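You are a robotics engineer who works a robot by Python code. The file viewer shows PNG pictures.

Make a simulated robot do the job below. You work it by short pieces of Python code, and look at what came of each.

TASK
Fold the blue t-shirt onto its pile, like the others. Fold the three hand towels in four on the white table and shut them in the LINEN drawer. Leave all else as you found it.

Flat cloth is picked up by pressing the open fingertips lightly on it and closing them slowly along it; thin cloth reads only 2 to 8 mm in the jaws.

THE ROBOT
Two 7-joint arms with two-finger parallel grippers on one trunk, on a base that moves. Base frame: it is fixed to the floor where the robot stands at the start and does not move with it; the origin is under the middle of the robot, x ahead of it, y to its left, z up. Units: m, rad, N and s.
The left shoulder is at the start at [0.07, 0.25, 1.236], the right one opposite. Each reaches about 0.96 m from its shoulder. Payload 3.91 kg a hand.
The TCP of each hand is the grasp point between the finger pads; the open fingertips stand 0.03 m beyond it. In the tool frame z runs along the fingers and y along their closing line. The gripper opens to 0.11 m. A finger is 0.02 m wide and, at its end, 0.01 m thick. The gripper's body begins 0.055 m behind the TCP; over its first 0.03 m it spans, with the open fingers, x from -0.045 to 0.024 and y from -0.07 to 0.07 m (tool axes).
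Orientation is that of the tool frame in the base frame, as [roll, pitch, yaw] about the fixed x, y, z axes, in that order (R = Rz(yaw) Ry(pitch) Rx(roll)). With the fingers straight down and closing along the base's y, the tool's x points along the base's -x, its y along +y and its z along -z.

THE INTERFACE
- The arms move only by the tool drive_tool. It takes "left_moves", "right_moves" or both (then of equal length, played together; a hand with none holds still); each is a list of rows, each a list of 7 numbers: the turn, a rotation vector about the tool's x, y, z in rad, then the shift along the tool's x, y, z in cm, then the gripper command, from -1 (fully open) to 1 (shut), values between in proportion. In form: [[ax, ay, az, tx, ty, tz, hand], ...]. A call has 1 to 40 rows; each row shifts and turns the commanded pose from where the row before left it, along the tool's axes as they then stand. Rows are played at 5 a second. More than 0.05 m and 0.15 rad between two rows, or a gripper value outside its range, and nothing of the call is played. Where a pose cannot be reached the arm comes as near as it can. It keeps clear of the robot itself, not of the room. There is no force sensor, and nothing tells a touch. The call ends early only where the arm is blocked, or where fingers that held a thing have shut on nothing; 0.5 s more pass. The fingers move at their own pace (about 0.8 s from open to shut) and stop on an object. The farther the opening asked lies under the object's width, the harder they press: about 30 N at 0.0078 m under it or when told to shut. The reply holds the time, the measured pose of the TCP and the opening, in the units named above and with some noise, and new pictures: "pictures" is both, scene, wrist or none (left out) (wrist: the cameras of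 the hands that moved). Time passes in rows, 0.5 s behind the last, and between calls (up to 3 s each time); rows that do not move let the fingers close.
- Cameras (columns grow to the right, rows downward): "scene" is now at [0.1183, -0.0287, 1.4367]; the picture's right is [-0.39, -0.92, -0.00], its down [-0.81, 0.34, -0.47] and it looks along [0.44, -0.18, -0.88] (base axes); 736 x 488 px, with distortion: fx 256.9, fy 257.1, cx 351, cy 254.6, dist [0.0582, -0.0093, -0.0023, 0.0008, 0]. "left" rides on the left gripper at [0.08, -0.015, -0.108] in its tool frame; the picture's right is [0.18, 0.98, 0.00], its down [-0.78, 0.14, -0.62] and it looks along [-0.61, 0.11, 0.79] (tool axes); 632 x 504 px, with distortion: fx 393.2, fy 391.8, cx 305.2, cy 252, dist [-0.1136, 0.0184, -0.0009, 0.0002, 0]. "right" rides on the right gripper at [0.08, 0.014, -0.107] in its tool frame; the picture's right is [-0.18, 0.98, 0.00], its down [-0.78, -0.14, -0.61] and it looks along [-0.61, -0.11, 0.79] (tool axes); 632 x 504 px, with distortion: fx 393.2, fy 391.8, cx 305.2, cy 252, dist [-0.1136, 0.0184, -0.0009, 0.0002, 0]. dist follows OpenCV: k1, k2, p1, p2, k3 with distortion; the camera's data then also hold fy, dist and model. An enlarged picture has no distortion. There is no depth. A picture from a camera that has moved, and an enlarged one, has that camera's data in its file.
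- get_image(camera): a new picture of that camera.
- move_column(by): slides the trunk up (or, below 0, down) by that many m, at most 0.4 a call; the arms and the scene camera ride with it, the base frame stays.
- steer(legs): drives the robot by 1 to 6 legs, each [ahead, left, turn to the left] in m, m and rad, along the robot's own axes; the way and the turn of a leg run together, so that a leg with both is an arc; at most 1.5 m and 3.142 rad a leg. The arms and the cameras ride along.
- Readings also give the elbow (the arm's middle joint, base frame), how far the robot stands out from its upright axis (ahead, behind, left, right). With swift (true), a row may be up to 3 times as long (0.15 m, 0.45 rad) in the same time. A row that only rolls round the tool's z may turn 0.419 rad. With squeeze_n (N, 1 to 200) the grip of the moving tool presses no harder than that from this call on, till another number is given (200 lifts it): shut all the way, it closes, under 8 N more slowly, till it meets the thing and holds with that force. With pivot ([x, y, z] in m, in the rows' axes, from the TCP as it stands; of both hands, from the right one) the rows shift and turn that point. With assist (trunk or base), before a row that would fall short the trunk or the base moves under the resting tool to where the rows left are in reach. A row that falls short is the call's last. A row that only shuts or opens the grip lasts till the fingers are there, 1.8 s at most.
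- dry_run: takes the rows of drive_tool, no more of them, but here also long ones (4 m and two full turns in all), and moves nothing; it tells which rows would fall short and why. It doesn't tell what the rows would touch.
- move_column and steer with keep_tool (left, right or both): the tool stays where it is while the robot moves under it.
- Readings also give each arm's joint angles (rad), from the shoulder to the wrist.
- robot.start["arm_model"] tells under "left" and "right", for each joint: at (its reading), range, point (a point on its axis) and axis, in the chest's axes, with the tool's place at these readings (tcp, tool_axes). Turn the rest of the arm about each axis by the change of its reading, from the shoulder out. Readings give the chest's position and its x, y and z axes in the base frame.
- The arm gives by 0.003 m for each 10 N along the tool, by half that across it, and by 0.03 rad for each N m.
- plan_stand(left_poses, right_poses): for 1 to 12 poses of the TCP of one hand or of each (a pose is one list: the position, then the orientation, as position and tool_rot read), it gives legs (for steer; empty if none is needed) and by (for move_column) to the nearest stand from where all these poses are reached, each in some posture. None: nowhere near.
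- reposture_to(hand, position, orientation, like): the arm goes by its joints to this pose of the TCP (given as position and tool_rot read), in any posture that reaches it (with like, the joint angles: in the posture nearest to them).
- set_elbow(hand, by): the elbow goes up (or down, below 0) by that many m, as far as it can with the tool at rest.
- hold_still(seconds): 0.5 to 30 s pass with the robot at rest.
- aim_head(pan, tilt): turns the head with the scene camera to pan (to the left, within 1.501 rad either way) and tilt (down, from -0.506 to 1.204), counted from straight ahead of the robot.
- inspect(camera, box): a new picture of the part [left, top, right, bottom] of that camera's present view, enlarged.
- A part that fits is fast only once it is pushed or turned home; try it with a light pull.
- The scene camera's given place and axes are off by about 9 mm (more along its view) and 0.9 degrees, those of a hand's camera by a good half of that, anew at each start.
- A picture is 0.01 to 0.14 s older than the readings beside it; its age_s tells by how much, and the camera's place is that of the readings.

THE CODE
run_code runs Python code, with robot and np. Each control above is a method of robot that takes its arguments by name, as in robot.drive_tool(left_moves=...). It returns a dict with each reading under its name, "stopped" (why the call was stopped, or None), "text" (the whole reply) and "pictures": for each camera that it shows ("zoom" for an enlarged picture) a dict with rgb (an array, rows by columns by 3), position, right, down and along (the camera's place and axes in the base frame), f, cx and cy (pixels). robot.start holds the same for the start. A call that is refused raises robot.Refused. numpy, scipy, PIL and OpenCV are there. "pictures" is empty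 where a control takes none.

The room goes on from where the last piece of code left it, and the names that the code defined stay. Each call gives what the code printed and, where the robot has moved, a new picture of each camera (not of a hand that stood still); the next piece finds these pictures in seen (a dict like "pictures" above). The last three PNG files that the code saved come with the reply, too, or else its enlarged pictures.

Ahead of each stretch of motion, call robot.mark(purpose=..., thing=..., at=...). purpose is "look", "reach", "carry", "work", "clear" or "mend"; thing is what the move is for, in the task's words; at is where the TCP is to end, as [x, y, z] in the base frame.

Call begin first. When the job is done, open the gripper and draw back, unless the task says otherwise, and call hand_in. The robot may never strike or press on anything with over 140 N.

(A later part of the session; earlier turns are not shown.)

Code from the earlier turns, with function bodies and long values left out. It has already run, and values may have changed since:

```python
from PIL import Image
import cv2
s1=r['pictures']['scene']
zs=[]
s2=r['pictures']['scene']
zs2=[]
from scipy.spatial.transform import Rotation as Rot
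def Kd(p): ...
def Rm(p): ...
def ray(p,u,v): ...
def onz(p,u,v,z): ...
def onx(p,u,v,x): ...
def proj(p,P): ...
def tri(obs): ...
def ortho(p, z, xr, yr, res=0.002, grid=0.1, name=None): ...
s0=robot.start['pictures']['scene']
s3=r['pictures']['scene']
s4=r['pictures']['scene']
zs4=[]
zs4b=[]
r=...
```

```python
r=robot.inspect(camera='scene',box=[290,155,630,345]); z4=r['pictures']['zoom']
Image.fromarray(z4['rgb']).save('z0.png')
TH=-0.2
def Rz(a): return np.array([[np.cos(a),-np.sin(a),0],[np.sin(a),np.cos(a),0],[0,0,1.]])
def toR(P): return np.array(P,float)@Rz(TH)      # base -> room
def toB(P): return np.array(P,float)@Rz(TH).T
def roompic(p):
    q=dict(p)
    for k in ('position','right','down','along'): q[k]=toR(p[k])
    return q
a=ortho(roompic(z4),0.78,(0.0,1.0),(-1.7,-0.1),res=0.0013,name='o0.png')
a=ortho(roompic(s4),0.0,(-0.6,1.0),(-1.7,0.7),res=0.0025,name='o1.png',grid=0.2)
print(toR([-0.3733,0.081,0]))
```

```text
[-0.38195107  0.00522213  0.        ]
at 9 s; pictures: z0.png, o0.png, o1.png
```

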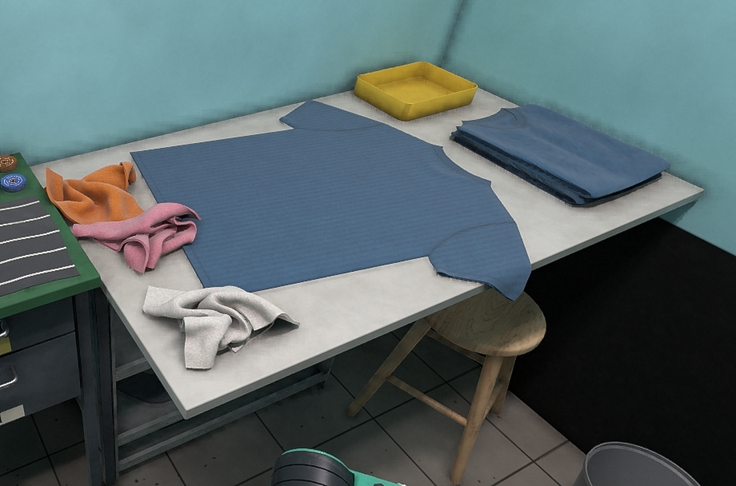

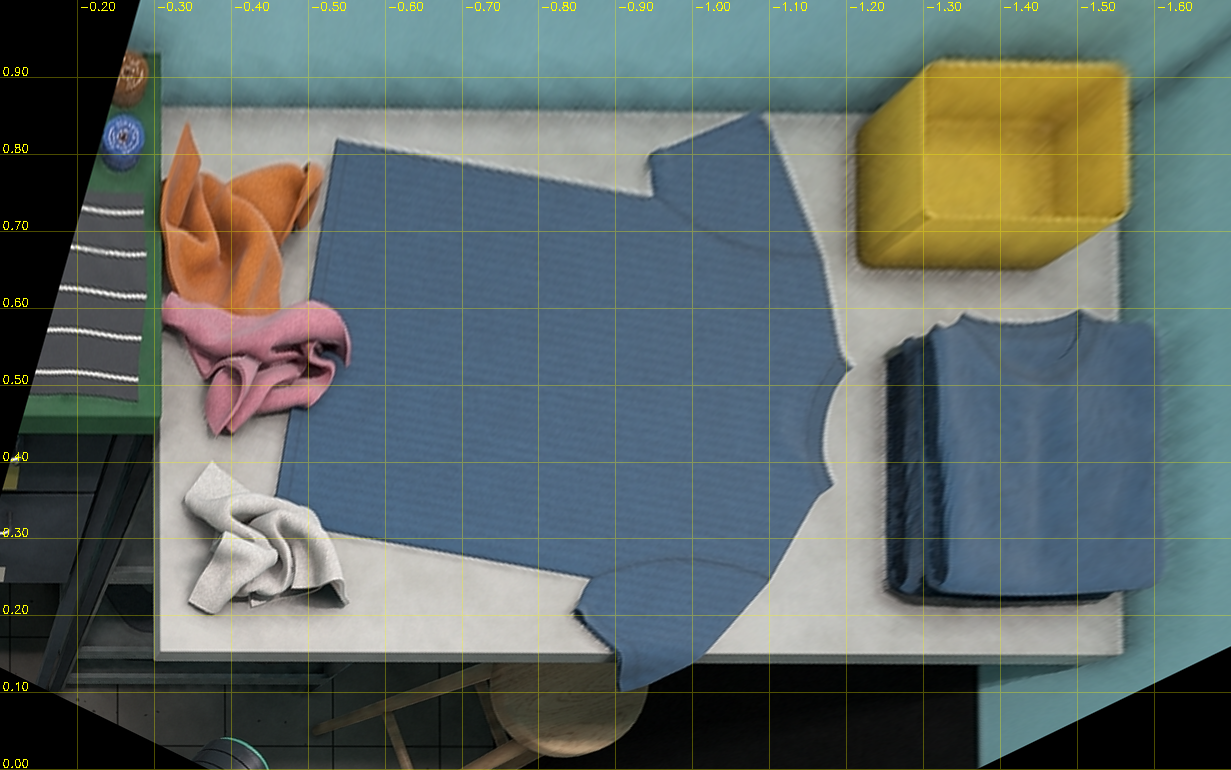

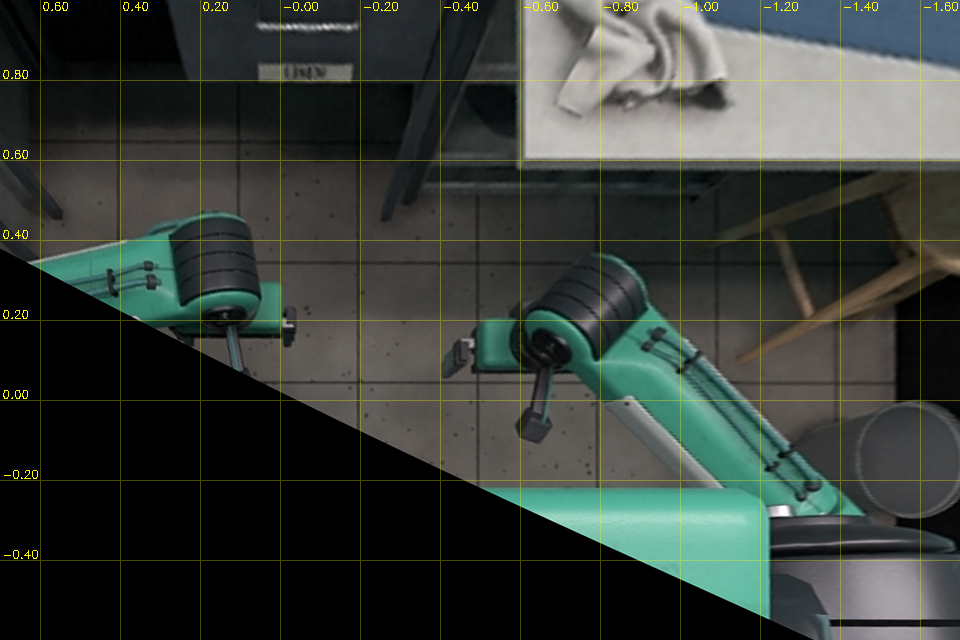

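```python
for z in (0.42,0.46,0.5,0.6): print(z,toR(onz(z4,490,322,z)), toR(onz(z4,546,322,z)))
robot.mark(purpose='reach',thing='blue t-shirt',at=toB([-0.08,-1.05,0.78]).tolist())
r=robot.steer(legs=[[0.0,-0.76,0]])
s5a=r['pictures']['scene']
r=robot.aim_head(pan=-0.1,tilt=0.75)
print(r['text'])
st=r
s5=r['pictures']['scene']
print(toR([*r['robot x, y, heading'][:2],0]))
r=robot.inspect(camera='scene',box=[130,130,570,420]); z5=r['pictures']['zoom']
Image.fromarray(z5['rgb']).save('z0.png')
a=ortho(roompic(z5),0.78,(0.0,1.0),(-1.7,-0.1),res=0.0013,name='o0.png')
```

```text
0.42 [ 0.25536922 -1.24294501  0.42      ] [ 0.1952475  -1.36614982  0.42      ]
0.46 [ 0.23633182 -1.19701634  0.46      ] [ 0.17850418 -1.31552002  0.46      ]
0.5 [ 0.21729443 -1.15108766  0.5       ] [ 0.16176085 -1.26489022  0.5       ]
0.6 [ 0.16970095 -1.03626598  0.6       ] [ 0.11990253 -1.13831572  0.6       ]
time_s: 14.5
left_position: [-0.1727, -0.7046, 0.7646]
left_tool_rot: [3.136, 0.002, 2.953]
left_finger_gap: 0.1099
left_joint angles: [0.559, 0.386, -1.333, 1.983, 0.634, -1.721, 1.407]
left_elbow: [-0.1779, -0.3361, 0.9183]
right_position: [-0.2801, -1.0045, 0.78]
right_tool_rot: [3.135, -0.009, 2.957]
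right_finger_gap: 0.1099
right_joint angles: [-0.199, 0.883, -0.459, 2.295, 0.642, -1.6, 0.803]
right_elbow: [-0.5888, -1.2089, 0.977]
trunk travel left (down, up): [-0.671, 0.269]
robot x, y, heading: [-0.5195, -0.6573, -0.192]
stands out: [0.39, 0.29, 0.45, 0.64]
chest position: [-0.5172, -0.6607, 1.2356]
chest axes: [[0.9817, -0.1902, -0.0021], [0.1902, 0.9817, 0.001], [0.0019, -0.0013, 1.0]]
head pan, tilt: [-0.099, 0.75]
[-0.37855924 -0.74740648  0.        ]
at 15 s; pictures: scene, right, left, z0.png, o0.png
```

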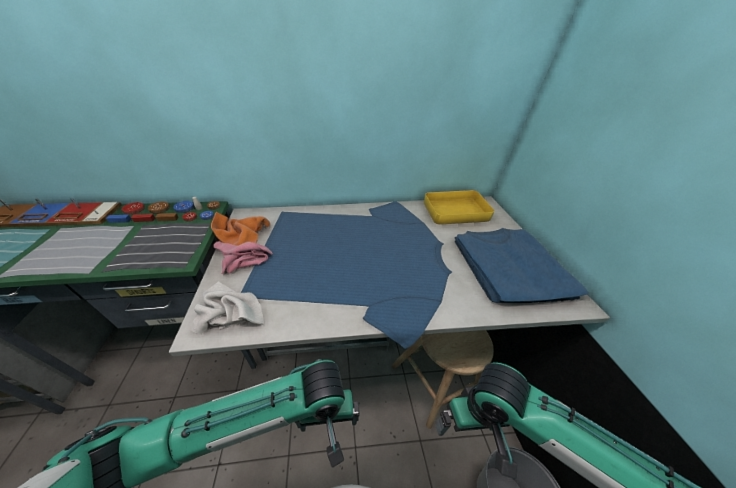

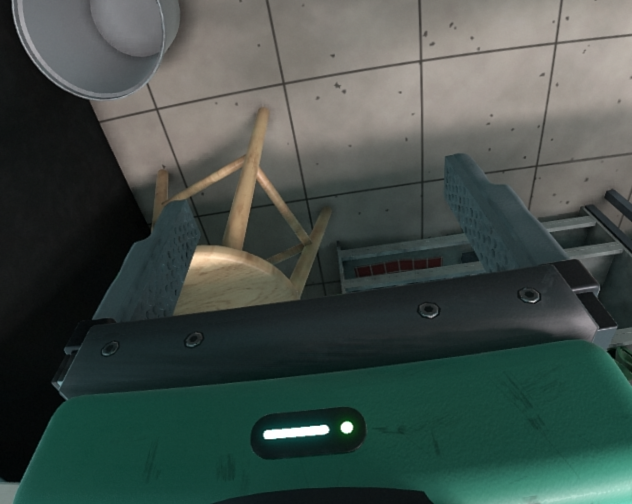

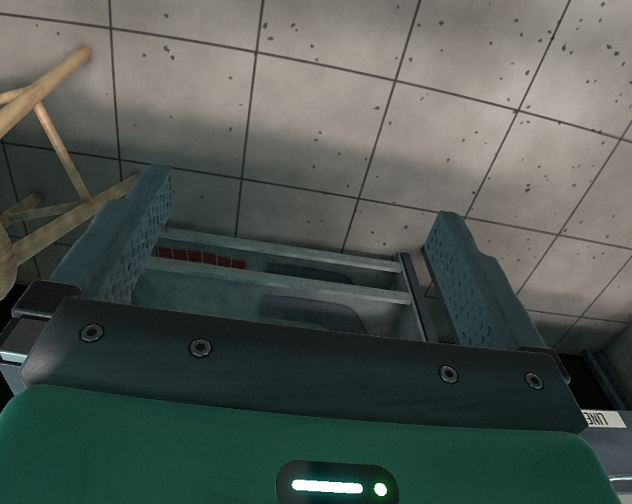

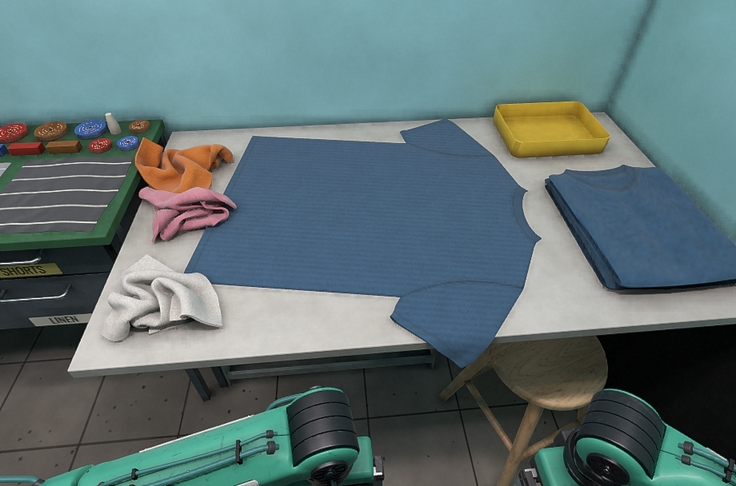

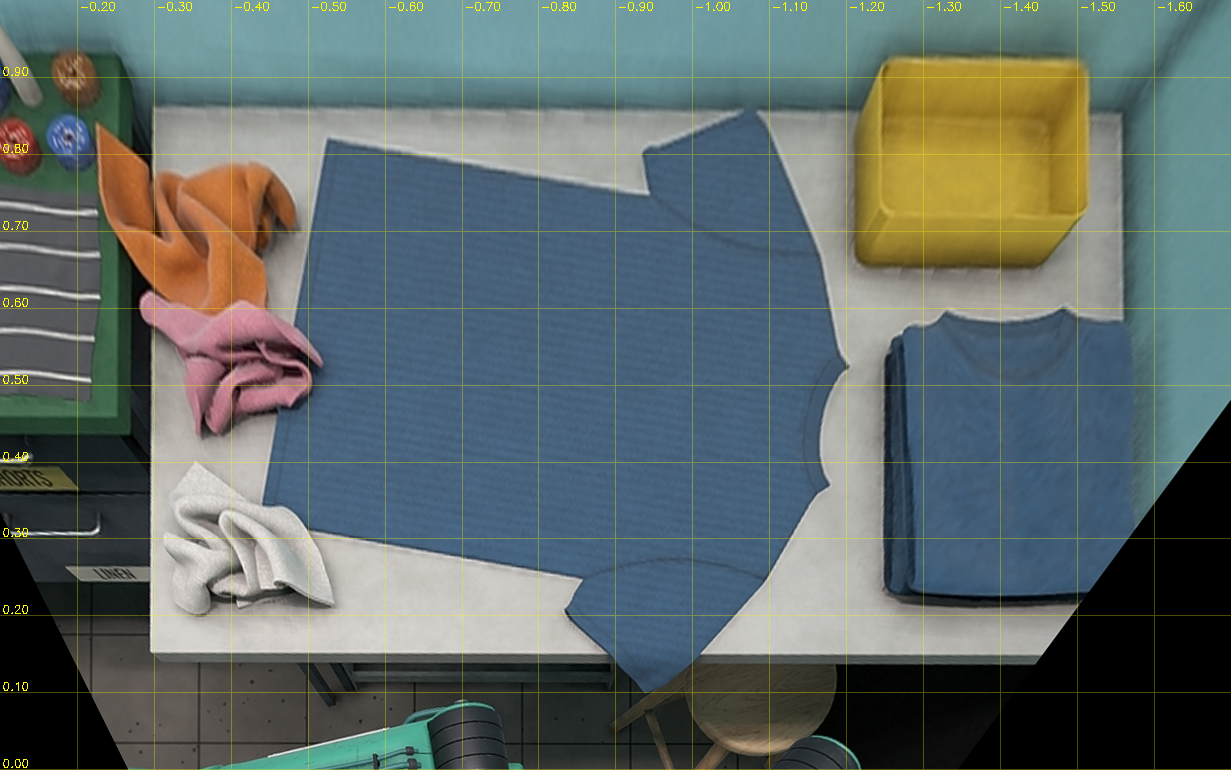

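```python
def zoom(box,cam='scene',name=None):
    z=robot.inspect(camera=cam,box=[int(b) for b in box])['pictures']['zoom']
    if name: Image.fromarray(z['rgb']).save(name)
    return z
zs5=[zoom([180,195,330,295],name='z0.png'),zoom([170,260,320,360],name='z1.png'),zoom([440,215,610,325],name='z2.png'),zoom([340,180,520,300]),zoom([330,280,510,400]),zoom([0,180,240,340]),zoom([150,340,450,488])]
groups={'s0':[s0],'s1':[s1]+zs,'s2':[s2]+zs2,'s3':[s3],'s4':[s4,z4]+zs4+zs4b,'s5a':[s5a],'s5':[s5,z5]+zs5}
sift=cv2.SIFT_create(contrastThreshold=0.02)
def feats(p):
    g=cv2.cvtColor(np.ascontiguousarray(p['rgb']),cv2.COLOR_RGB2GRAY)
    k,d=sift.detectAndCompute(g,None)
    uv=np.array([x.pt for x in k]); K,dd=Kd(p)
    n=cv2.undistortPoints(uv.reshape(-1,1,2),K,dd).reshape(-1,2)
    return np.c_[n,np.ones(len(n))],d
F={g:[(p,)+feats(p) for p in ps] for g,ps in groups.items()}
M=[]
names=list(F)
bf=cv2.BFMatcher()
for i,a in enumerate(names):
  for b in names[i+1:]:
    cnt=0
    for pa,na,da in F[a]:
      for pb,nb,db in F[b]:
        for m,m2 in bf.knnMatch(da,db,k=2):
            if m.distance>0.72*m2.distance: continue
            ra=Rm(pa)@na[m.queryIdx]; rb=Rm(pb)@nb[m.trainIdx]
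            A=np.c_[ra,-rb]; t=np.linalg.lstsq(A,pb['position']-pa['position'],rcond=None)[0]
            Xa=pa['position']+t[0]*ra; Xb=pb['position']+t[1]*rb
            if min(t)<0.45 or max(t)>2.6 or np.linalg.norm(Xa-Xb)>0.02 or Xa[2]<-0.15 or Xa[2]>1.0 or toR(Xa)[0]<0.1: continue
            M.append((a,b,pa,pb,na[m.queryIdx],nb[m.trainIdx],Xa)); cnt+=1
    print(a,b,cnt,end='; ')
```

```text
s0 s1 130; s0 s2 60; s0 s3 105; s0 s4 75; s0 s5a 7; s0 s5 16; s1 s2 33; s1 s3 142; s1 s4 296; s1 s5a 14; s1 s5 68; s2 s3 66; s2 s4 145; s2 s5a 0; s2 s5 16; s3 s4 95; s3 s5a 3; s3 s5 12; s4 s5a 19; s4 s5 320; s5a s5 365;
at 15 s; pictures: z0.png, z1.png, z2.png
```

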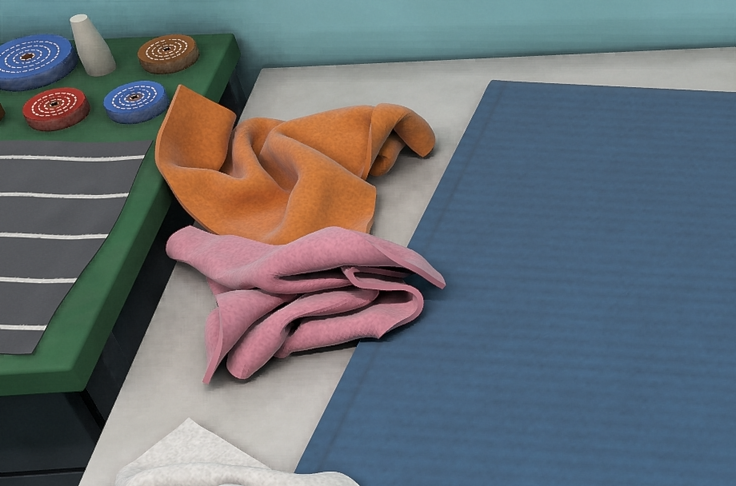

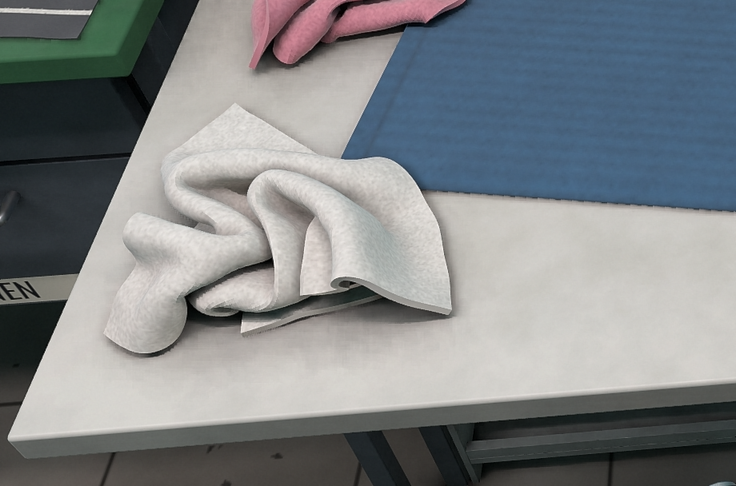

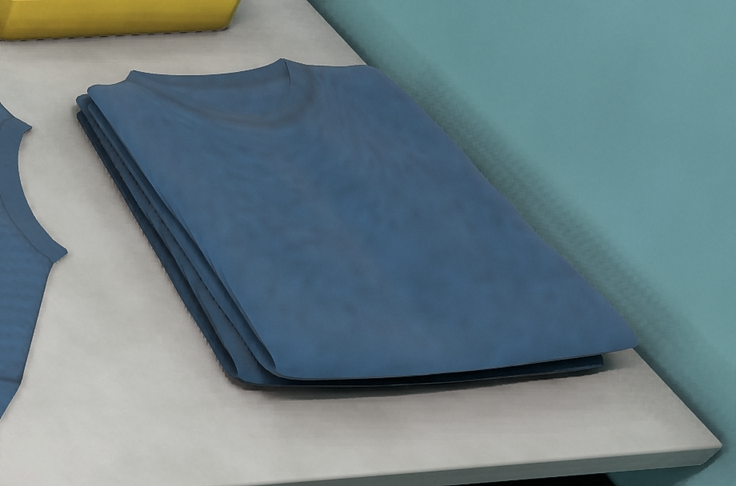

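```python
from scipy.optimize import least_squares
RA=np.array([Rm(m[2]) for m in M]);RB=np.array([Rm(m[3]) for m in M])
OA=np.array([m[2]['position'] for m in M]);OB=np.array([m[3]['position'] for m in M])
NA=np.array([m[4] for m in M]);NB=np.array([m[5] for m in M])
IA=np.array([names.index(m[0]) for m in M]);IB=np.array([names.index(m[1]) for m in M])
FA=np.array([min(m[2]['f'],m[3]['f'],700) for m in M])
def geo(x):
    dR=Rot.from_rotvec(x[:3]).as_matrix(); dt=x[3:6]
    per=x[6:].reshape(-1,6)
    Rg=Rot.from_rotvec(per[:,:3]).as_matrix()
    ra=np.einsum('nij,njk,nk->ni',Rg[IA],RA,NA@dR.T); rb=np.einsum('nij,njk,nk->ni',Rg[IB],RB,NB@dR.T)
    ra/=np.linalg.norm(ra,axis=1)[:,None]; rb/=np.linalg.norm(rb,axis=1)[:,None]
    oa=OA+RA@dt+per[IA,3:]; ob=OB+RB@dt+per[IB,3:]
    d=ob-oa; c=(ra*rb).sum(1); den=1-c*c
    ta=((d*ra).sum(1)-c*(d*rb).sum(1))/den; tb=(c*(d*ra).sum(1)-(d*rb).sum(1))/den
    n=np.cross(ra,rb); n/=np.linalg.norm(n,axis=1)[:,None]
    e=(d*n).sum(1)/np.abs(ta)
    return e,(oa+ta[:,None]*ra+ob+tb[:,None]*rb)/2,np.linalg.norm(d,axis=1)
x0=np.zeros(6+6*len(names))
e,X,bl=geo(x0)
floor=(np.abs(X[:,2])<0.06)&(bl>0.3)
print('floor pts',floor.sum(),np.median(X[floor,2]) if floor.any() else None)
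def res(x):
    e,X,bl=geo(x); per=x[6:].reshape(-1,6)
    return np.r_[e*FA/0.5,X[floor,2]/0.01]
def full(x):
    r=res(x); r=np.sign(r)*np.sqrt(np.log1p(r*r))*0.6
    per=x[6:].reshape(-1,6)
    return np.r_[r,x[:3]/0.01,x[3:6]/0.006,per[:,:3].ravel()/0.0015,per[:,3:].ravel()/0.001]
sol=least_squares(full,x0,x_scale=0.001)
print(np.round(sol.x[:6],4)); print(np.round(sol.x[6:].reshape(-1,6),4))
e0,_,_=geo(x0); e,X,bl=geo(sol.x)
print(np.median(np.abs(e0*FA)),np.median(np.abs(e*FA)), np.median(X[floor,2]) if floor.any() else None)
J=sol.jac; print(np.sqrt(np.diag(np.linalg.inv(J.T@J)))[:6])
XR=toR(X); ok=(np.abs(e*FA)<1)&(bl>0.3)
w=ok&(XR[:,1]<-0.55)&(XR[:,1]>-1.2)&(XR[:,0]>0.15)&(XR[:,0]<0.86)&(XR[:,2]>0.7)
print('white',w.sum(),np.round(np.sort(XR[w,2]),3))
g=ok&(XR[:,1]>-0.25)&(XR[:,0]>0.45)&(XR[:,0]<0.7)&(XR[:,2]>0.8)
print('green',g.sum(),np.percentile(XR[g,2],[10,50,90]))
```

```text
floor pts 15 0.0022261008792797687
[ 0.0072  0.0021 -0.0026  0.0028 -0.0049  0.0048]
[[ 0.      0.0001  0.0003  0.0001  0.     -0.    ]
 [-0.0001 -0.0001 -0.0002 -0.0001 -0.0001 -0.0003]
 [ 0.0001 -0.     -0.0003  0.      0.     -0.    ]
 [ 0.0005 -0.0001  0.0002  0.0001 -0.     -0.    ]
 [ 0.0002  0.     -0.0003 -0.0002  0.      0.0004]
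 [ 0.0001  0.0001  0.0004  0.0001 -0.     -0.    ]
 [-0.0008 -0.0002  0.     -0.      0.0001  0.    ]]
1.056099108267504 0.34365140994712134 0.018298820521764014
[0.00155317 0.00149847 0.0012341  0.00113933 0.00239919 0.00232675]
white 78 [0.784 0.785 0.786 0.786 0.787 0.788 0.789 0.79  0.791 0.791 0.793 0.793
 0.793 0.794 0.794 0.794 0.794 0.795 0.795 0.796 0.796 0.796 0.796 0.796
 0.796 0.796 0.797 0.797 0.797 0.797 0.797 0.797 0.797 0.798 0.798 0.799
 0.799 0.799 0.8   0.8   0.801 0.801 0.801 0.801 0.802 0.803 0.803 0.803
 0.804 0.804 0.804 0.804 0.805 0.806 0.806 0.806 0.807 0.807 0.808 0.809
 0.809 0.811 0.813 0.813 0.814 0.816 0.819 0.819 0.821 0.822 0.822 0.822
 0.825 0.841 0.846 0.849 0.852 0.913]
green 74 [0.8388184 0.8402915 0.84343  ]
at 15 s; pictures: none, as the robot has not moved
```

```python
CAL={'scene':sol.x[:6].copy(),'left':np.zeros(6),'right':np.zeros(6)}
def C(p,cam='scene'):
    # corrected, room-frame picture
    q=dict(p); R=Rm(p); c=CAL[cam]
    o=np.array(p['position'])+R@c[3:]; R=R@Rot.from_rotvec(c[:3]).as_matrix()
    q['position']=toR(o); q['right']=toR(R[:,0]); q['down']=toR(R[:,1]); q['along']=toR(R[:,2]); return q
np.set_printoptions(precision=4,suppress=True)
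print('hem far',tri([(C(zs[1]),294,65),(C(zs4[0]),270,22),(C(zs5[0]),491,80)]))
print('table FL',tri([(C(z4),186,413),(C(zs5[1]),8,439)]))
print('table FR',tri([(C(zs[0]),609,264),(C(z4),704,189),(C(zs5[2]),722,446)]))
print('collar near',tri([(C(zs[0]),254,363),(C(zs5[2]),67,252),(C(z4),491,181)]))
print('collar far',tri([(C(zs[0]),107,299),(C(zs5[2]),32,127),(C(z4),442,146)]))
print('pile collar L',tri([(C(zs[0]),111,221),(C(zs5[2]),132,70)]))
print('pile collar R',tri([(C(zs[0]),167,166),(C(zs5[2]),282,58)]))
print('pile near L',tri([(C(zs[0]),470,349),(C(zs5[2]),277,377)]))
print('pile near R',tri([(C(zs[0]),544,228),(C(zs5[2]),639,347)]))
print('pile far L',tri([(C(zs[0]),121,232),(C(zs5[2]),88,88)]))
print('pile far R',tri([(C(zs[0]),222,143),(C(zs5[2]),366,66)]))
print('white cornerA',tri([(C(zs4b[0]),113,117),(C(zs5[1]),235,103)]))
print('white right',tri([(C(zs4b[0]),658,255),(C(zs5[1]),451,312)]))
print('white front',tri([(C(zs4b[0]),425,360),(C(zs5[1]),243,335)]))
print('white flap',tri([(C(zs4b[0]),492,277),(C(zs5[1]),300,294)]))
print('white nearleft',tri([(C(zs4b[0]),246,411),(C(zs5[1]),104,336)]))
print('pink tip R',tri([(C(zs4b[1]),634,252),(C(zs5[0]),444,286)]))
print('pink tip front',tri([(C(zs4b[1]),419,450),(C(zs5[0]),206,383)]))
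print('pink tip left',tri([(C(zs4b[1]),160,268),(C(zs5[0]),189,226)]))
print('orange tip',tri([(C(zs4b[1]),59,58),(C(zs5[0]),180,85)]))
AM=robot.start['arm_model']
def fk(h,q,all=False):
    m=AM[h]; R=np.eye(3); t=np.zeros(3); pts=[]
    for i in range(7):
        a=np.array(m['axis'][i]); a/=np.linalg.norm(a); p=np.array(m['point'][i])
        pts.append(R@p+t)
        Ri=Rot.from_rotvec(a*(q[i]-m['at'][i])).as_matrix()
        t=R@(p-Ri@p)+t; R=R@Ri
    P=R@np.array(m['tcp'])+t; T=R@np.array(m['tool_axes']).T
    return (P,T,pts) if all else (P,T)
for h in ('left','right'):
    P,T=fk(h,st[h+'_joint angles']); A=np.array(st['chest axes']).T
    print(A@P+st['chest position'], (A.T@P+st['chest position']), st[h+'_position'])
```

```text
hem far (array([ 0.806 , -0.537 ,  0.8018]), [0.0002234393996679093, 0.00025750487039001005, 6.952530009918169e-05])
table FL (array([ 0.1541, -0.3117,  0.7942]), [0.001579912814392731, 0.001579912814392635])
table FR (array([ 0.1545, -1.555 ,  0.7975]), [0.000207005830844497, 0.0012808365482529277, 0.0012384301394540748])
collar near (array([ 0.3663, -1.174 ,  0.8017]), [0.00044849092742249536, 0.0007076356178581316, 0.0009856921839372752])
collar far (array([ 0.5185, -1.2006,  0.8008]), [0.001067813234383946, 0.0007885903818828956, 0.0017986626040476267])
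pile collar L (array([ 0.568 , -1.3094,  0.8189]), [5.135571087169647e-05, 5.1355710871588935e-05])
pile collar R (array([ 0.5738, -1.4569,  0.8187]), [7.224376201559184e-05, 7.224376201534917e-05])
pile near L (array([ 0.215 , -1.2569,  0.8289]), [0.0007398427041597066, 0.0007398427041596353])
pile near R (array([ 0.2185, -1.5265,  0.827 ]), [0.0005263610788155911, 0.0005263610788158455])
pile far L (array([ 0.5315, -1.2489,  0.8377]), [0.005536087716206013, 0.005536087716205955])
pile far R (array([ 0.5392, -1.5124,  0.8324]), [0.00043948541704965586, 0.00043948541704926804])
white cornerA (array([ 0.3898, -0.3739,  0.8055]), [0.0002760640125333437, 0.00027606401253330617])
white right (array([ 0.2099, -0.5479,  0.8041]), [9.853291312475642e-07, 9.85329131144088e-07])
white front (array([ 0.2074, -0.4266,  0.8   ]), [0.000233405542247981, 0.00023340554224802755])
white flap (array([ 0.2177, -0.4637,  0.8225]), [9.845848955359731e-05, 9.845848955362555e-05])
white nearleft (array([ 0.2142, -0.3457,  0.8016]), [0.0008076264219755447, 0.0008076264219755191])
pink tip R (array([ 0.4953, -0.5375,  0.82  ]), [0.0005369096891233643, 0.0005369096891232757])
pink tip front (array([ 0.4193, -0.3789,  0.809 ]), [0.0003576860138462123, 0.000357686013846396])
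pink tip left (array([ 0.5947, -0.3205,  0.8129]), [3.934368288145168e-05, 3.9343682881332535e-05])
orange tip (array([ 0.6949, -0.3091,  0.8829]), [0.00043483567873454503, 0.0004348356787346873])
[-0.1736 -0.7034  0.7658] [-0.1805 -0.5726  0.7671] [-0.1727, -0.7046, 0.7646]
[-0.2816 -1.0035  0.781 ] [-0.1687 -0.8914  0.7829] [-0.2801, -1.0045, 0.78]
at 15 s; pictures: none, as the robot has not moved
```

```python
ZT=0.796
a=ortho(C(z5),0.801,(0.05,0.95),(-1.6,-0.25),res=0.001,name='o0.png')
def frame(z,y):
    z=np.array(z,float); z/=np.linalg.norm(z); y=np.array(y,float); y=y-z*(y@z); y/=np.linalg.norm(y)
    return np.c_[np.cross(y,z),y,z]
def ori(yaw=0,tilt=0,roll=0):
    # degrees. fingers down, closing along y', camera on the robot's side; tilt>0: fingers point away (+x); roll>0: fingers point to +y; all then turned by yaw
    R0=np.diag([-1.,1,-1])
    return Rz(np.radians(yaw))@Rot.from_euler('y',-tilt,degrees=True).as_matrix()@Rot.from_euler('x',roll,degrees=True).as_matrix()@R0
def chest(stand):
    x,y,hd,zc=stand
    return np.array([x,y,zc])+Rz(hd)@np.array([0.0015,-0.001,0]),Rz(hd)
def ik(h,P,R,stand,q0=None,n=1):
    c,A=chest(stand); Pc=A.T@(np.array(P)-c); Rc=A.T@R
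    lo,hi=np.array(AM[h]['range']).T
    q0=np.clip(np.array(AM[h]['at']) if q0 is None else q0,lo+1e-3,hi-1e-3)
    def f(q):
        p,T=fk(h,q); return np.r_[(p-Pc)*100,Rot.from_matrix(T@Rc.T).as_rotvec()*30,(q-q0)*0.03]
    s=least_squares(f,q0,bounds=(lo,hi),max_nfev=60)
    p,T,pts=fk(h,s.x,True)
    return s.x,np.linalg.norm(p-Pc),np.linalg.norm(Rot.from_matrix(T@Rc.T).as_rotvec()),A@pts[3]+c
for stand in [(-0.08,-0.76,0,1.236),(-0.08,-0.76,0,1.18)]:
  for h,P,R in [('left',(0.765,-0.56,0.82),ori(-10,35)),('right',(0.79,-1.06,0.82),ori(-10,35)),('left',(0.335,-0.50,0.826),ori(-10,0)),('right',(0.19,-0.98,0.826),ori(-10,0)),('right',(0.19,-0.98,0.826),ori(80,0)),('right',(0.19,-0.98,0.826),ori(-100,0)),('left',(0.335,-0.50,0.826),ori(-100,0)),('left',(0.335,-0.50,0.826),ori(80,0)),('left',(0.52,-1.27,0.87),ori(0,0)),('right',(0.52,-1.5,0.87),ori(0,0))]:
    q,ep,er,el=ik(h,P,R,stand); print(h,P,np.round(q,2),round(ep,3),round(er,3),np.round(el,2))
```

```text
left (0.765, -0.56, 0.82) [ 1.04  0.33 -1.16  0.85  0.83 -0.82  0.38] 0.0 0.0 [ 0.32 -0.4   1.05]
right (0.79, -1.06, 0.82) [ 0.96  0.23 -0.63  0.66  0.39 -0.91  0.44] 0.0 0.0 [ 0.32 -1.09  1.02]
left (0.335, -0.5, 0.826) [ 0.5   0.93 -0.96  2.13  0.92 -1.59  0.82] 0.0 0.0 [ 0.12 -0.2   1.02]
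right (0.19, -0.98, 0.826) [-0.15  0.68 -0.56  2.45  0.5  -1.88  1.08] 0.0 0.0 [-0.04 -1.25  0.92]
right (0.19, -0.98, 0.826) [ 0.13  0.91 -0.9   2.45  0.64 -1.71 -0.22] 0.0 0.0 [ 0.04 -1.32  0.98]
right (0.19, -0.98, 0.826) [-0.3   0.4  -0.33  2.45  0.29 -2.01  2.31] 0.0 0.0 [-0.1  -1.16  0.88]
left (0.335, -0.5, 0.826) [ 0.97  1.02 -1.54  2.13  1.05 -1.34 -0.59] 0.0 0.0 [ 0.18 -0.18  1.11]
left (0.335, -0.5, 0.826) [ 0.17  0.68 -0.5   2.13  0.71 -1.86  2.14] 0.0 0.0 [ 0.06 -0.27  0.93]
left (0.52, -1.27, 0.87) [ 1.22 -0.4  -1.57  0.89  1.21 -1.13  1.31] 0.185 0.349 [ 0.33 -0.68  1.11]
right (0.52, -1.5, 0.87) [ 0.87  0.87 -0.38  0.64  0.83 -1.55 -0.5 ] 0.0 0.0 [ 0.2  -1.31  1.08]
left (0.765, -0.56, 0.82) [ 1.08  0.38 -1.12  0.97  0.83 -0.93  0.41] 0.0 0.0 [ 0.33 -0.38  1.01]
right (0.79, -1.06, 0.82) [ 0.97  0.28 -0.62  0.81  0.4  -1.05  0.45] 0.0 0.0 [ 0.32 -1.11  0.98]
left (0.335, -0.5, 0.826) [ 0.64  0.99 -1.    2.21  1.05 -1.64  0.89] 0.0 0.0 [ 0.14 -0.19  1.  ]
right (0.19, -0.98, 0.826) [ 0.44  0.98 -1.07  2.51  0.85 -1.72  1.5 ] 0.013 0.021 [ 0.1  -1.33  0.97]
right (0.19, -0.98, 0.826) [ 1.27  1.   -1.98  2.51  0.94 -1.34  0.23] 0.013 0.021 [ 0.21 -1.34  1.1 ]
right (0.19, -0.98, 0.826) [ 0.3   0.92 -0.92  2.51  0.82 -1.8   3.  ] 0.013 0.021 [ 0.08 -1.32  0.94]
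left (0.335, -0.5, 0.826) [ 0.98  1.05 -1.41  2.21  1.14 -1.46 -0.59] 0.0 0.0 [ 0.17 -0.17  1.06]
left (0.335, -0.5, 0.826) [ 0.3   0.75 -0.54  2.21  0.86 -1.93  2.25] 0.0 0.0 [ 0.09 -0.24  0.9 ]
left (0.52, -1.27, 0.87) [ 1.32 -0.4  -1.57  0.91  1.31 -1.16  1.33] 0.18 0.346 [ 0.34 -0.68  1.09]
right (0.52, -1.5, 0.87) [ 0.89  0.92 -0.37  0.74  0.84 -1.66 -0.46] 0.0 0.0 [ 0.2  -1.32  1.04]
at 15 s; pictures: o0.png
```

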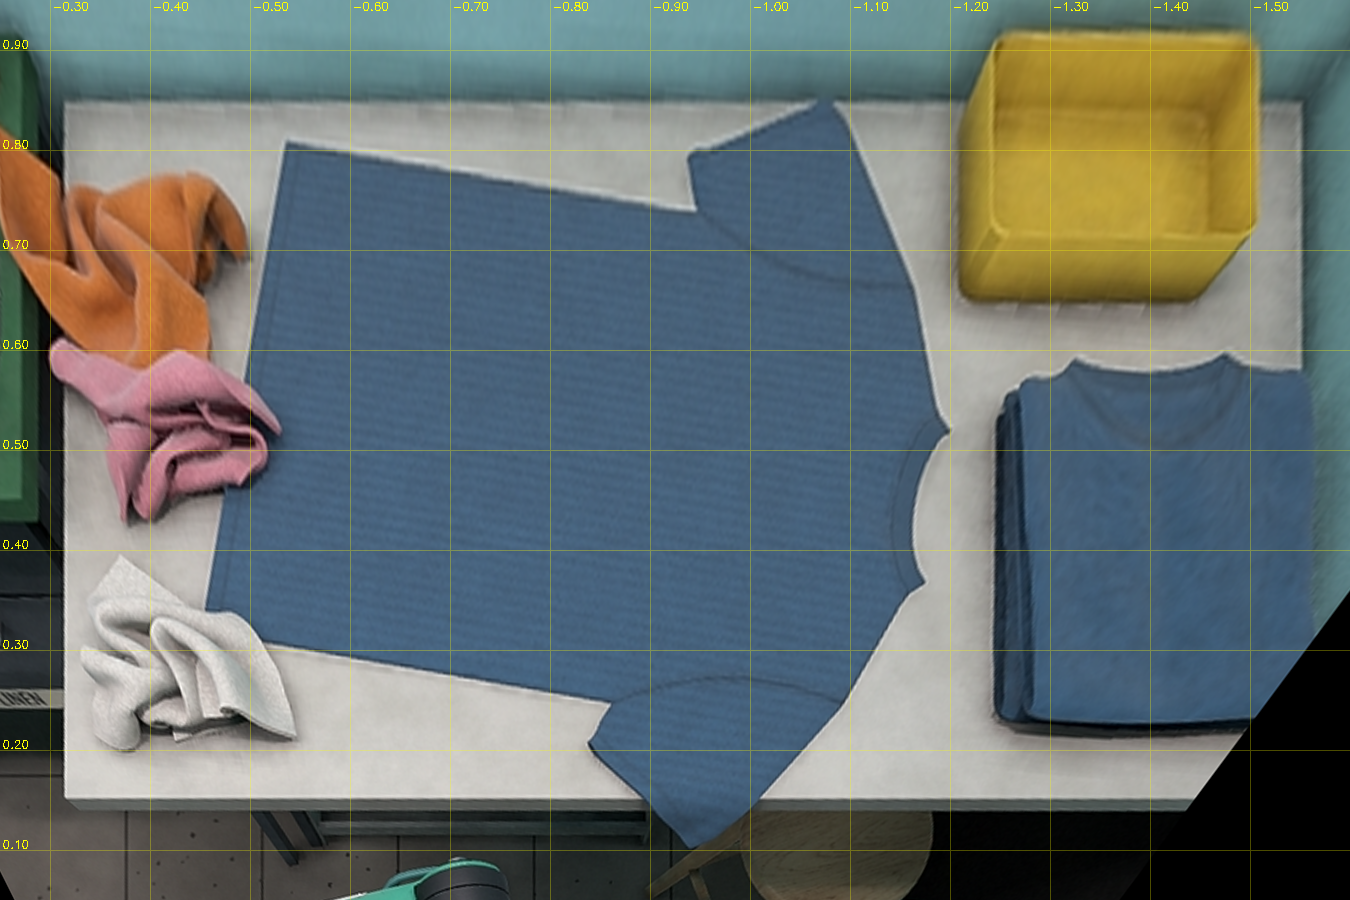

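```python
from scipy.interpolate import PchipInterpolator, CubicHermiteSpline
GR={'left':-1.0,'right':-1.0}
def gcmd(gap): return float(np.clip(1-2*gap/0.11,-1,1))
def pose(h,s=None):
    s=s or st
    return toR(s[h+'_position']), Rz(TH).T@Rot.from_euler('xyz',s[h+'_tool_rot']).as_matrix()
def stand(s=None):
    s=s or st; x,y,hd=s['robot x, y, heading']; p=toR([x,y,0]); return (p[0],p[1],hd-TH,s['chest position'][2])
CMD={}
def start_pose(h):
    return pose(h)
def plan(left=None,right=None,v=0.18,w=0.6,T=None,ease=True,starts=None):
    # each a list of keys (pos, R or None, gap or None); equal length
    K={h:k for h,k in (('left',left),('right',right)) if k}
    n=len(next(iter(K.values()))); S={}
    for h,ks in K.items():
        p,R=(starts or {}).get(h) or start_pose(h); P=[p];Rs=[R];G=[GR[h]]
        for k in ks:
            P.append(P[-1] if k[0] is None else np.array(k[0],float)); Rs.append(Rs[-1] if k[1] is None else k[1]); G.append(G[-1] if len(k)<3 or k[2] is None else gcmd(k[2]))
        S[h]=(np.array(P),Rs,np.array(G))
    if T is None:
        d=np.zeros(n)
        for P,Rs,G in S.values():
            for i in range(n):
                d[i]=max(d[i],np.linalg.norm(P[i+1]-P[i])/v,np.linalg.norm(Rot.from_matrix(Rs[i].T@Rs[i+1]).as_rotvec())/w,abs(G[i+1]-G[i])*0.45,0.2)
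        if ease: d[0]+=0.2; d[-1]+=0.25
    else: d=np.array(T,float)
    t=np.r_[0,np.cumsum(d)]
    for sc in np.arange(1,4,0.05):
        N=max(1,int(np.ceil(t[-1]*5*sc-1e-6))); ts=np.linspace(0,t[-1],N+1); out={}; ok=True; tr={}
        def sp(Y,e=True):
            if n==1 and not(e and ease): return np.array([Y[0]+(Y[1]-Y[0])*u/t[-1] for u in ts])
            D=PchipInterpolator(t,Y).derivative()(t)
            if ease and e: D[0]*=0.3; D[-1]*=0.15
            return CubicHermiteSpline(t,Y,D)(ts)
        for h,(P,Rs,G) in S.items():
            Ps=sp(P); Gs=np.interp(ts,t,G)
            ang=np.r_[0,np.cumsum([np.linalg.norm(Rot.from_matrix(Rs[i].T@Rs[i+1]).as_rotvec())+1e-7 for i in range(n)])]
            As=sp(ang); RR=[]
            for a,u in zip(As,ts):
                i=int(np.clip(np.searchsorted(t,u,side='right')-1,0,n-1)); f=np.clip((a-ang[i])/(ang[i+1]-ang[i]),0,1)
                RR.append(Rs[i]@Rot.from_rotvec(f*Rot.from_matrix(Rs[i].T@Rs[i+1]).as_rotvec()).as_matrix())
            rows=[]
            for i in range(N):
                a=Rot.from_matrix(RR[i].T@RR[i+1]).as_rotvec(); s=RR[i].T@(Ps[i+1]-Ps[i])
                if np.linalg.norm(a)>0.148 or np.linalg.norm(s)>0.049: ok=False
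                rows.append([*map(float,a),*map(float,s*100),float(np.clip(Gs[i+1],-1,1))])
            out[h+'_moves']=rows; tr[h]=(Ps,RR)
        if ok: break
    return out,tr
def dry(pl):
    out=pl[0]; n=len(next(iter(out.values())))
    if n>40:
        out={}
        for h,(Ps,RR) in pl[1].items():
            idx=np.round(np.linspace(0,n,41)).astype(int)
            out[h+'_moves']=[[*map(float,Rot.from_matrix(RR[i].T@RR[j]).as_rotvec()),*map(float,RR[i].T@(Ps[j]-Ps[i])*100),0.0] for i,j in zip(idx[:-1],idx[1:])]
    t=robot.dry_run(**out)['text']; print(n,'rows:',t); return t
def show():
    for h in ('left','right'):
        p,R=pose(h); print(h,np.round(p,4),'z',np.round(R[:,2],2),'y',np.round(R[:,1],2),'gap',st[h+'_finger_gap'],'q',st[h+'_joint angles'],'elb',np.round(toR(st[h+'_elbow']),2))
    print('stand',np.round(stand(),3),'t',st['time_s'],'out',st['stands out'])
def run(pl,pictures='none',**kw):
    global st
    out,tr=pl; n=len(next(iter(out.values()))); k=int(np.ceil(n/40)); m=int(np.ceil(n/k))
    for i in range(0,n,m):
        r=robot.drive_tool(**{a:b[i:i+m] for a,b in out.items()},pictures=pictures if i+m>=n else 'none',**kw)
        st=r
        for a,b in out.items(): GR[a[:-6]]=b[i:i+m][-1][6]
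        extra=[l for l in r['text'].split('\n') if l and not l.startswith(('time_s','left_','right_','trunk travel','robot x','stands out','chest ','head pan'))]
        if r['stopped'] or extra: print('NOTE',r['stopped'],extra)
        if r['stopped']: break
    for h,(Ps,RR) in tr.items():
        p,R=pose(h); CMD[h]=(Ps[-1],RR[-1])
        print(h,'rows',n,'err mm',np.round((p-Ps[-1])*1000,1),'rot',round(float(np.linalg.norm(Rot.from_matrix(R.T@RR[-1]).as_rotvec())),3),'gap',st[h+'_finger_gap'])
    return st
def go(left=None,right=None,pictures='none',run_kw={},**kw): return run(plan(left,right,**kw),pictures,**run_kw)
def mark(purpose,thing,at): robot.mark(purpose=purpose,thing=thing,at=[float(x) for x in toB(at)])
show()
pl=plan(left=[((0.02,-0.58,0.88),ori(-50,0),None),((0.06,-0.47,0.96),ori(-90,0),0.09)],right=[((-0.04,-1.03,0.89),ori(35,0),None),((0.0,-1.02,0.96),ori(80,0),0.05)])
dry(pl)
```

```text
left [-0.0293 -0.7249  0.7646] z [ 0.    0.01 -1.  ] y [-0.01  1.    0.01] gap 0.1099 q [0.559, 0.386, -1.333, 1.983, 0.634, -1.721, 1.407] elb [-0.11 -0.36  0.92]
right [-0.075  -1.0401  0.78  ] z [-0.01  0.01 -1.  ] y [-0.02  1.    0.01] gap 0.1099 q [-0.199, 0.883, -0.459, 2.295, 0.642, -1.6, 0.803] elb [-0.34 -1.3   0.98]
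stand [-0.379 -0.747  0.008  1.236] t 14.5 out [0.39, 0.29, 0.45, 0.64]
17 rows: every row is in reach
at 15 s; pictures: scene
```

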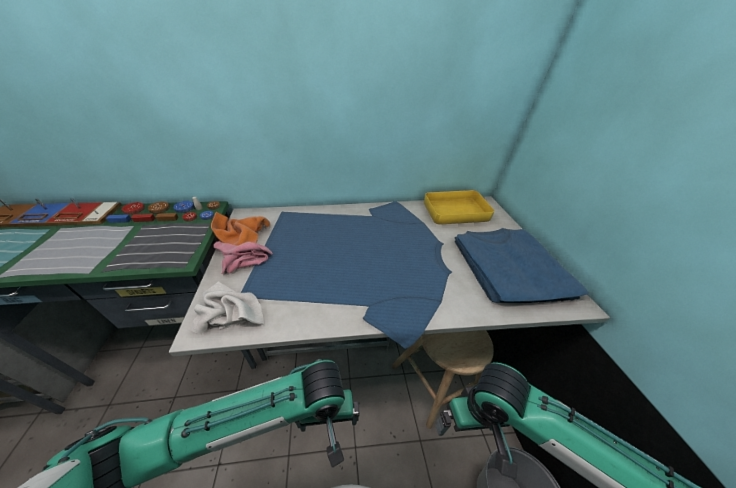

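```python
mark('reach','blue t-shirt',(0.33,-0.47,0.96))
run(pl); show()
if st['stopped'] is None and pose('left')[0][2]>0.94 and pose('right')[0][2]>0.94:
    st=robot.steer(legs=[[0.265,-0.01,-0.008]]); print(st['stopped'])
    st=robot.aim_head(pan=0.0,tilt=1.0); show()
```

```text
NOTE None ["left joints allow a turn about the tool's z of: [2.443, -3.491]", "right joints allow a turn about the tool's z of: [3.316, -2.793]"]
left rows 17 err mm [-1.3  1.4  0.6] rot 0.003 gap 0.089
right rows 17 err mm [-1.   0.8  1.3] rot 0.003 gap 0.0499
left [ 0.0587 -0.4686  0.9606] z [-0. -0. -1.] y [ 1. -0. -0.] gap 0.089 q [1.031, 1.087, -1.208, 2.227, 1.304, -1.618, -0.494] elb [-0.14 -0.15  1.14]
right [-0.001  -1.0192  0.9613] z [-0.  0. -1.] y [-0.99  0.17  0.  ] gap 0.0499 q [0.59, 1.052, -0.761, 2.409, 1.206, -1.812, -0.269] elb [-0.17 -1.34  1.07]
stand [-0.379 -0.748  0.008  1.236] t 19.4 out [0.5, 0.29, 0.67, 0.67]
None
left [ 0.3262 -0.483   0.961 ] z [-0. -0. -1.] y [ 1.   -0.01 -0.  ] gap 0.089 q [1.031, 1.087, -1.206, 2.229, 1.304, -1.62, -0.492] elb [ 0.14 -0.16  1.14]
right [ 0.2599 -1.0323  0.9609] z [-0.  0. -1.] y [-0.98  0.18  0.  ] gap 0.0499 q [0.588, 1.054, -0.761, 2.41, 1.204, -1.812, -0.267] elb [ 0.08 -1.35  1.07]
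stand [-0.117 -0.757 -0.008  1.236] t 22.7 out [0.5, 0.29, 0.67, 0.67]
at 23 s; pictures: scene, right, left
```

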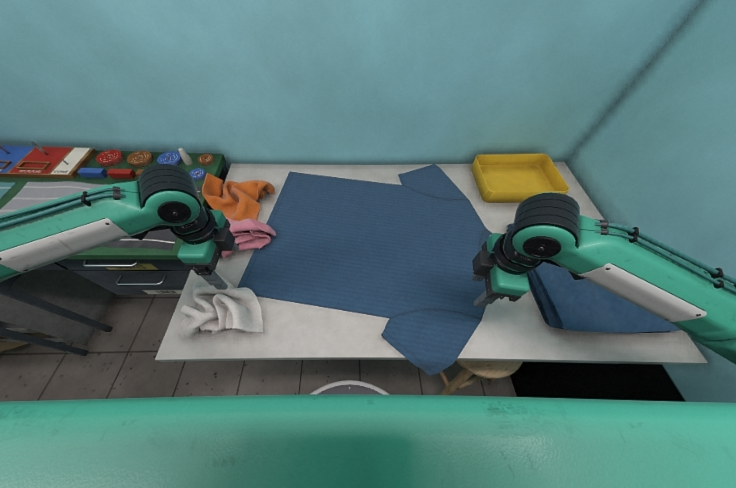

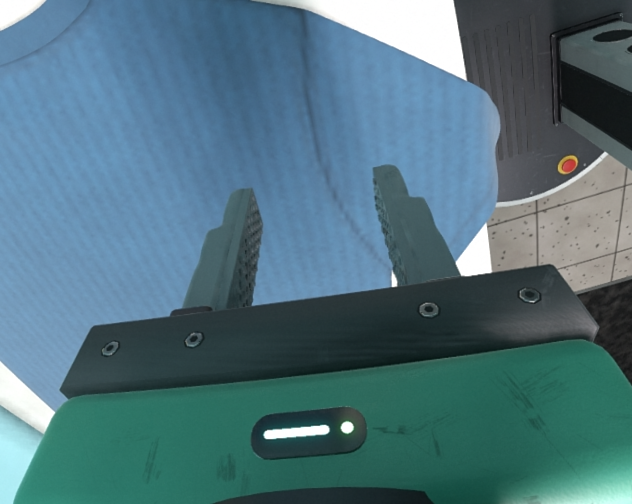

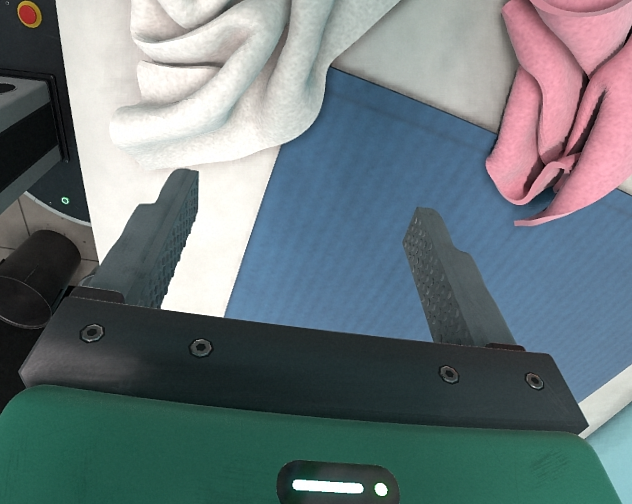

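```python
def pics():
    return {c:robot.get_image(camera=c)['pictures'][c] for c in ('scene','left','right')}
P6=pics()
zA=zoom([165,170,325,350],name='z0.png')
def draw(p,pts,name=None,col=(255,0,0)):
    im=np.ascontiguousarray(p['rgb']).copy()
    for u,v in proj(p,pts): cv2.drawMarker(im,(int(round(u)),int(round(v))),col,cv2.MARKER_CROSS,9,1)
    if name: Image.fromarray(im).save(name)
    return im
def tips(h,s=None):
    s=s or st; p,R=pose(h,s); g=s[h+'_finger_gap']/2
    return np.array([p+R@np.array([sx*0.01,sy*g,0.03]) for sx in (-1,1) for sy in (-1,1)])
a=ortho(C(P6['left'],'left'),0.801,(0.1,0.7),(-0.8,-0.28),res=0.0008,grid=0.05)
b=ortho(C(z5),0.801,(0.1,0.7),(-0.8,-0.28),res=0.0008,grid=0.05)
Image.fromarray(np.hstack([a,b])).save('o0.png')
Image.fromarray(np.hstack([draw(C(P6['left'],'left'),tips('left')),draw(C(P6['right'],'right'),tips('right'))])).save('o1.png')
draw(C(zA),tips('left'),'z0.png');
```

```text
at 23 s; pictures: o0.png, o1.png, z0.png
```

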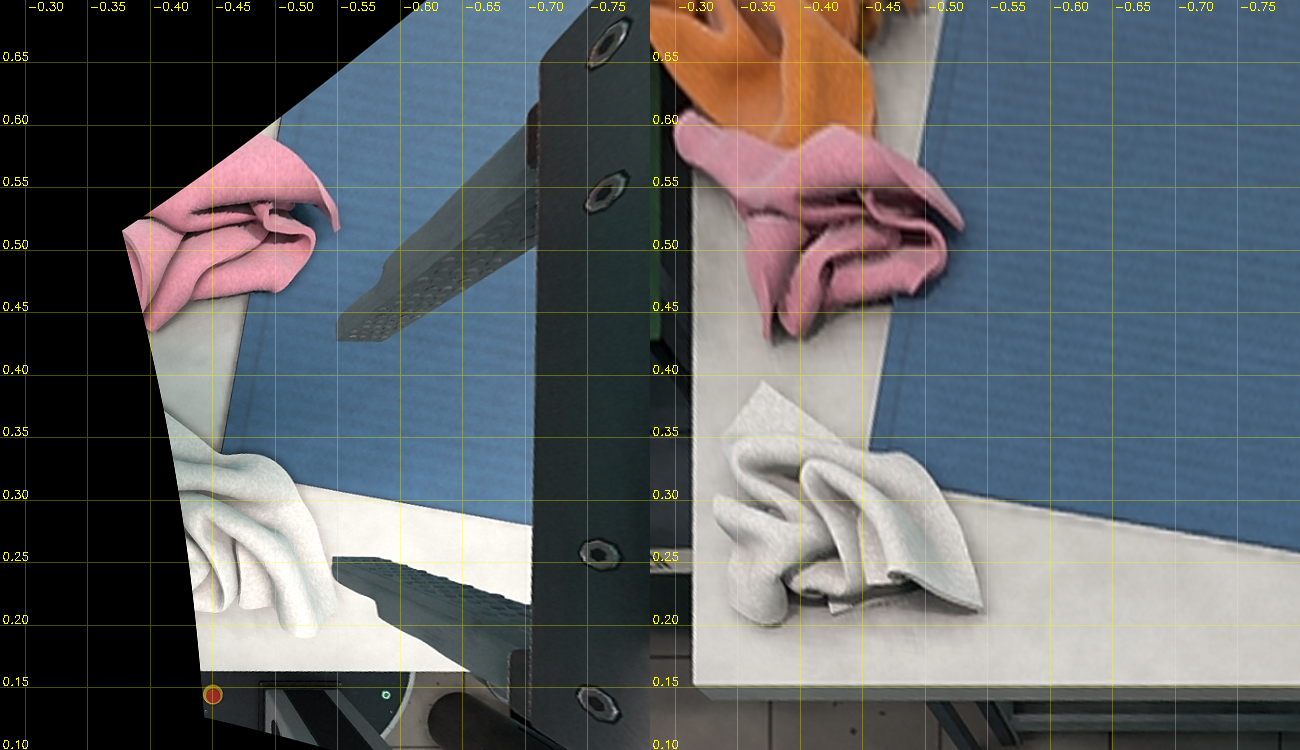

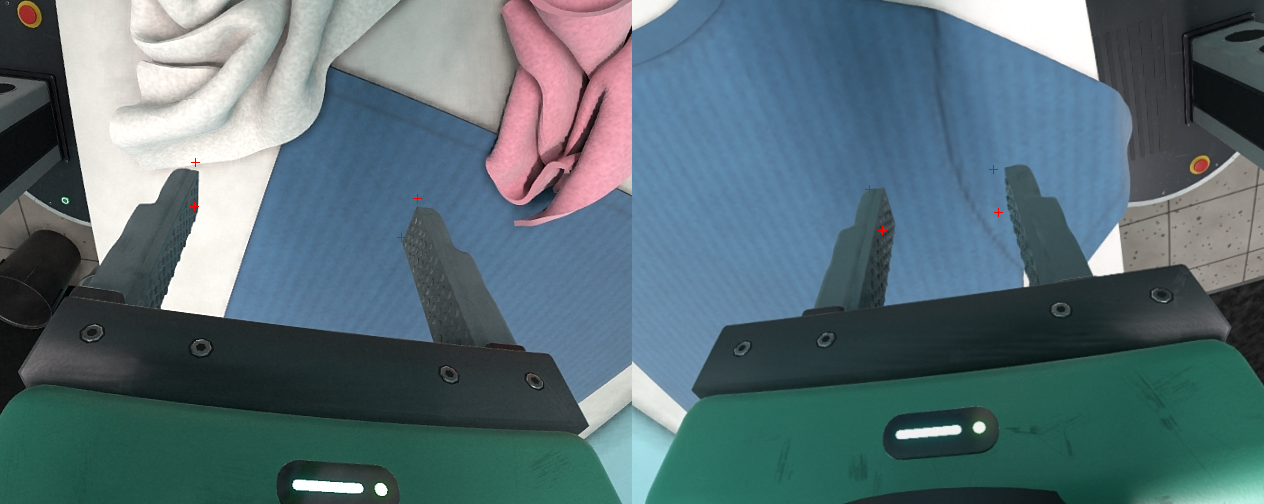

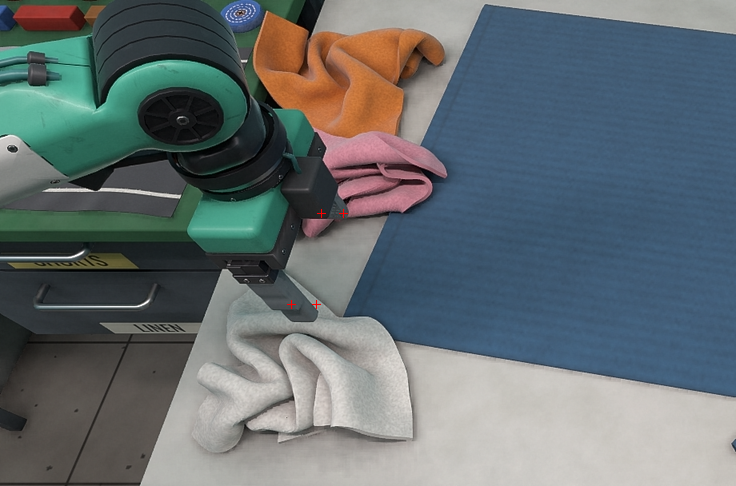

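```python
_run=run
def run(pl,pictures='none',**kw):
    global st
    out,tr=pl; n=len(next(iter(out.values()))); k=int(np.ceil(n/40)); m=int(np.ceil(n/k))
    for i in range(0,n,m):
        r=robot.drive_tool(**{a:b[i:i+m] for a,b in out.items()},pictures=pictures if i+m>=n else 'none',**kw)
        st=r
        for a,b in out.items(): GR[a[:-6]]=b[i:i+m][-1][6]
        extra=[l for l in r['text'].split('\n') if l and not l.startswith(('time_s','left_','right_','trunk travel','robot x','stands out','chest ','head pan','left joints allow','right joints allow'))]
        if r['stopped'] or extra: print('NOTE',r['stopped'],extra)
        if r['stopped']: break
    for h,(Ps,RR) in tr.items():
        p,R=pose(h); CMD[h]=(Ps[-1],RR[-1])
        print(h,'rows',n,'at',np.round(p,4),'err mm',np.round((p-Ps[-1])*1000,1),'rot',round(float(np.linalg.norm(Rot.from_matrix(R.T@RR[-1]).as_rotvec())),3),'gap',st[h+'_finger_gap'])
    return st
mark('reach','white hand towel lying on the t-shirt',(0.308,-0.48,0.839))
go(left=[((0.308,-0.48,0.839),ori(-90),0.08)],v=0.14)
mark('carry','white hand towel lying on the t-shirt',(0.255,-0.465,0.85))
go(left=[((0.283,-0.478,0.84),None,0.0),(None,None,0.0)],T=[1.0,0.4],run_kw=dict(squeeze_n=20))
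```

```text
left rows 7 at [ 0.3085 -0.4801  0.8417] err mm [ 0.5 -0.1  2.7] rot 0.007 gap 0.0798
left rows 7 at [ 0.2817 -0.4788  0.8397] err mm [-1.3 -0.8 -0.3] rot 0.006 gap 0.0255
at 26 s; pictures: scene, left
```

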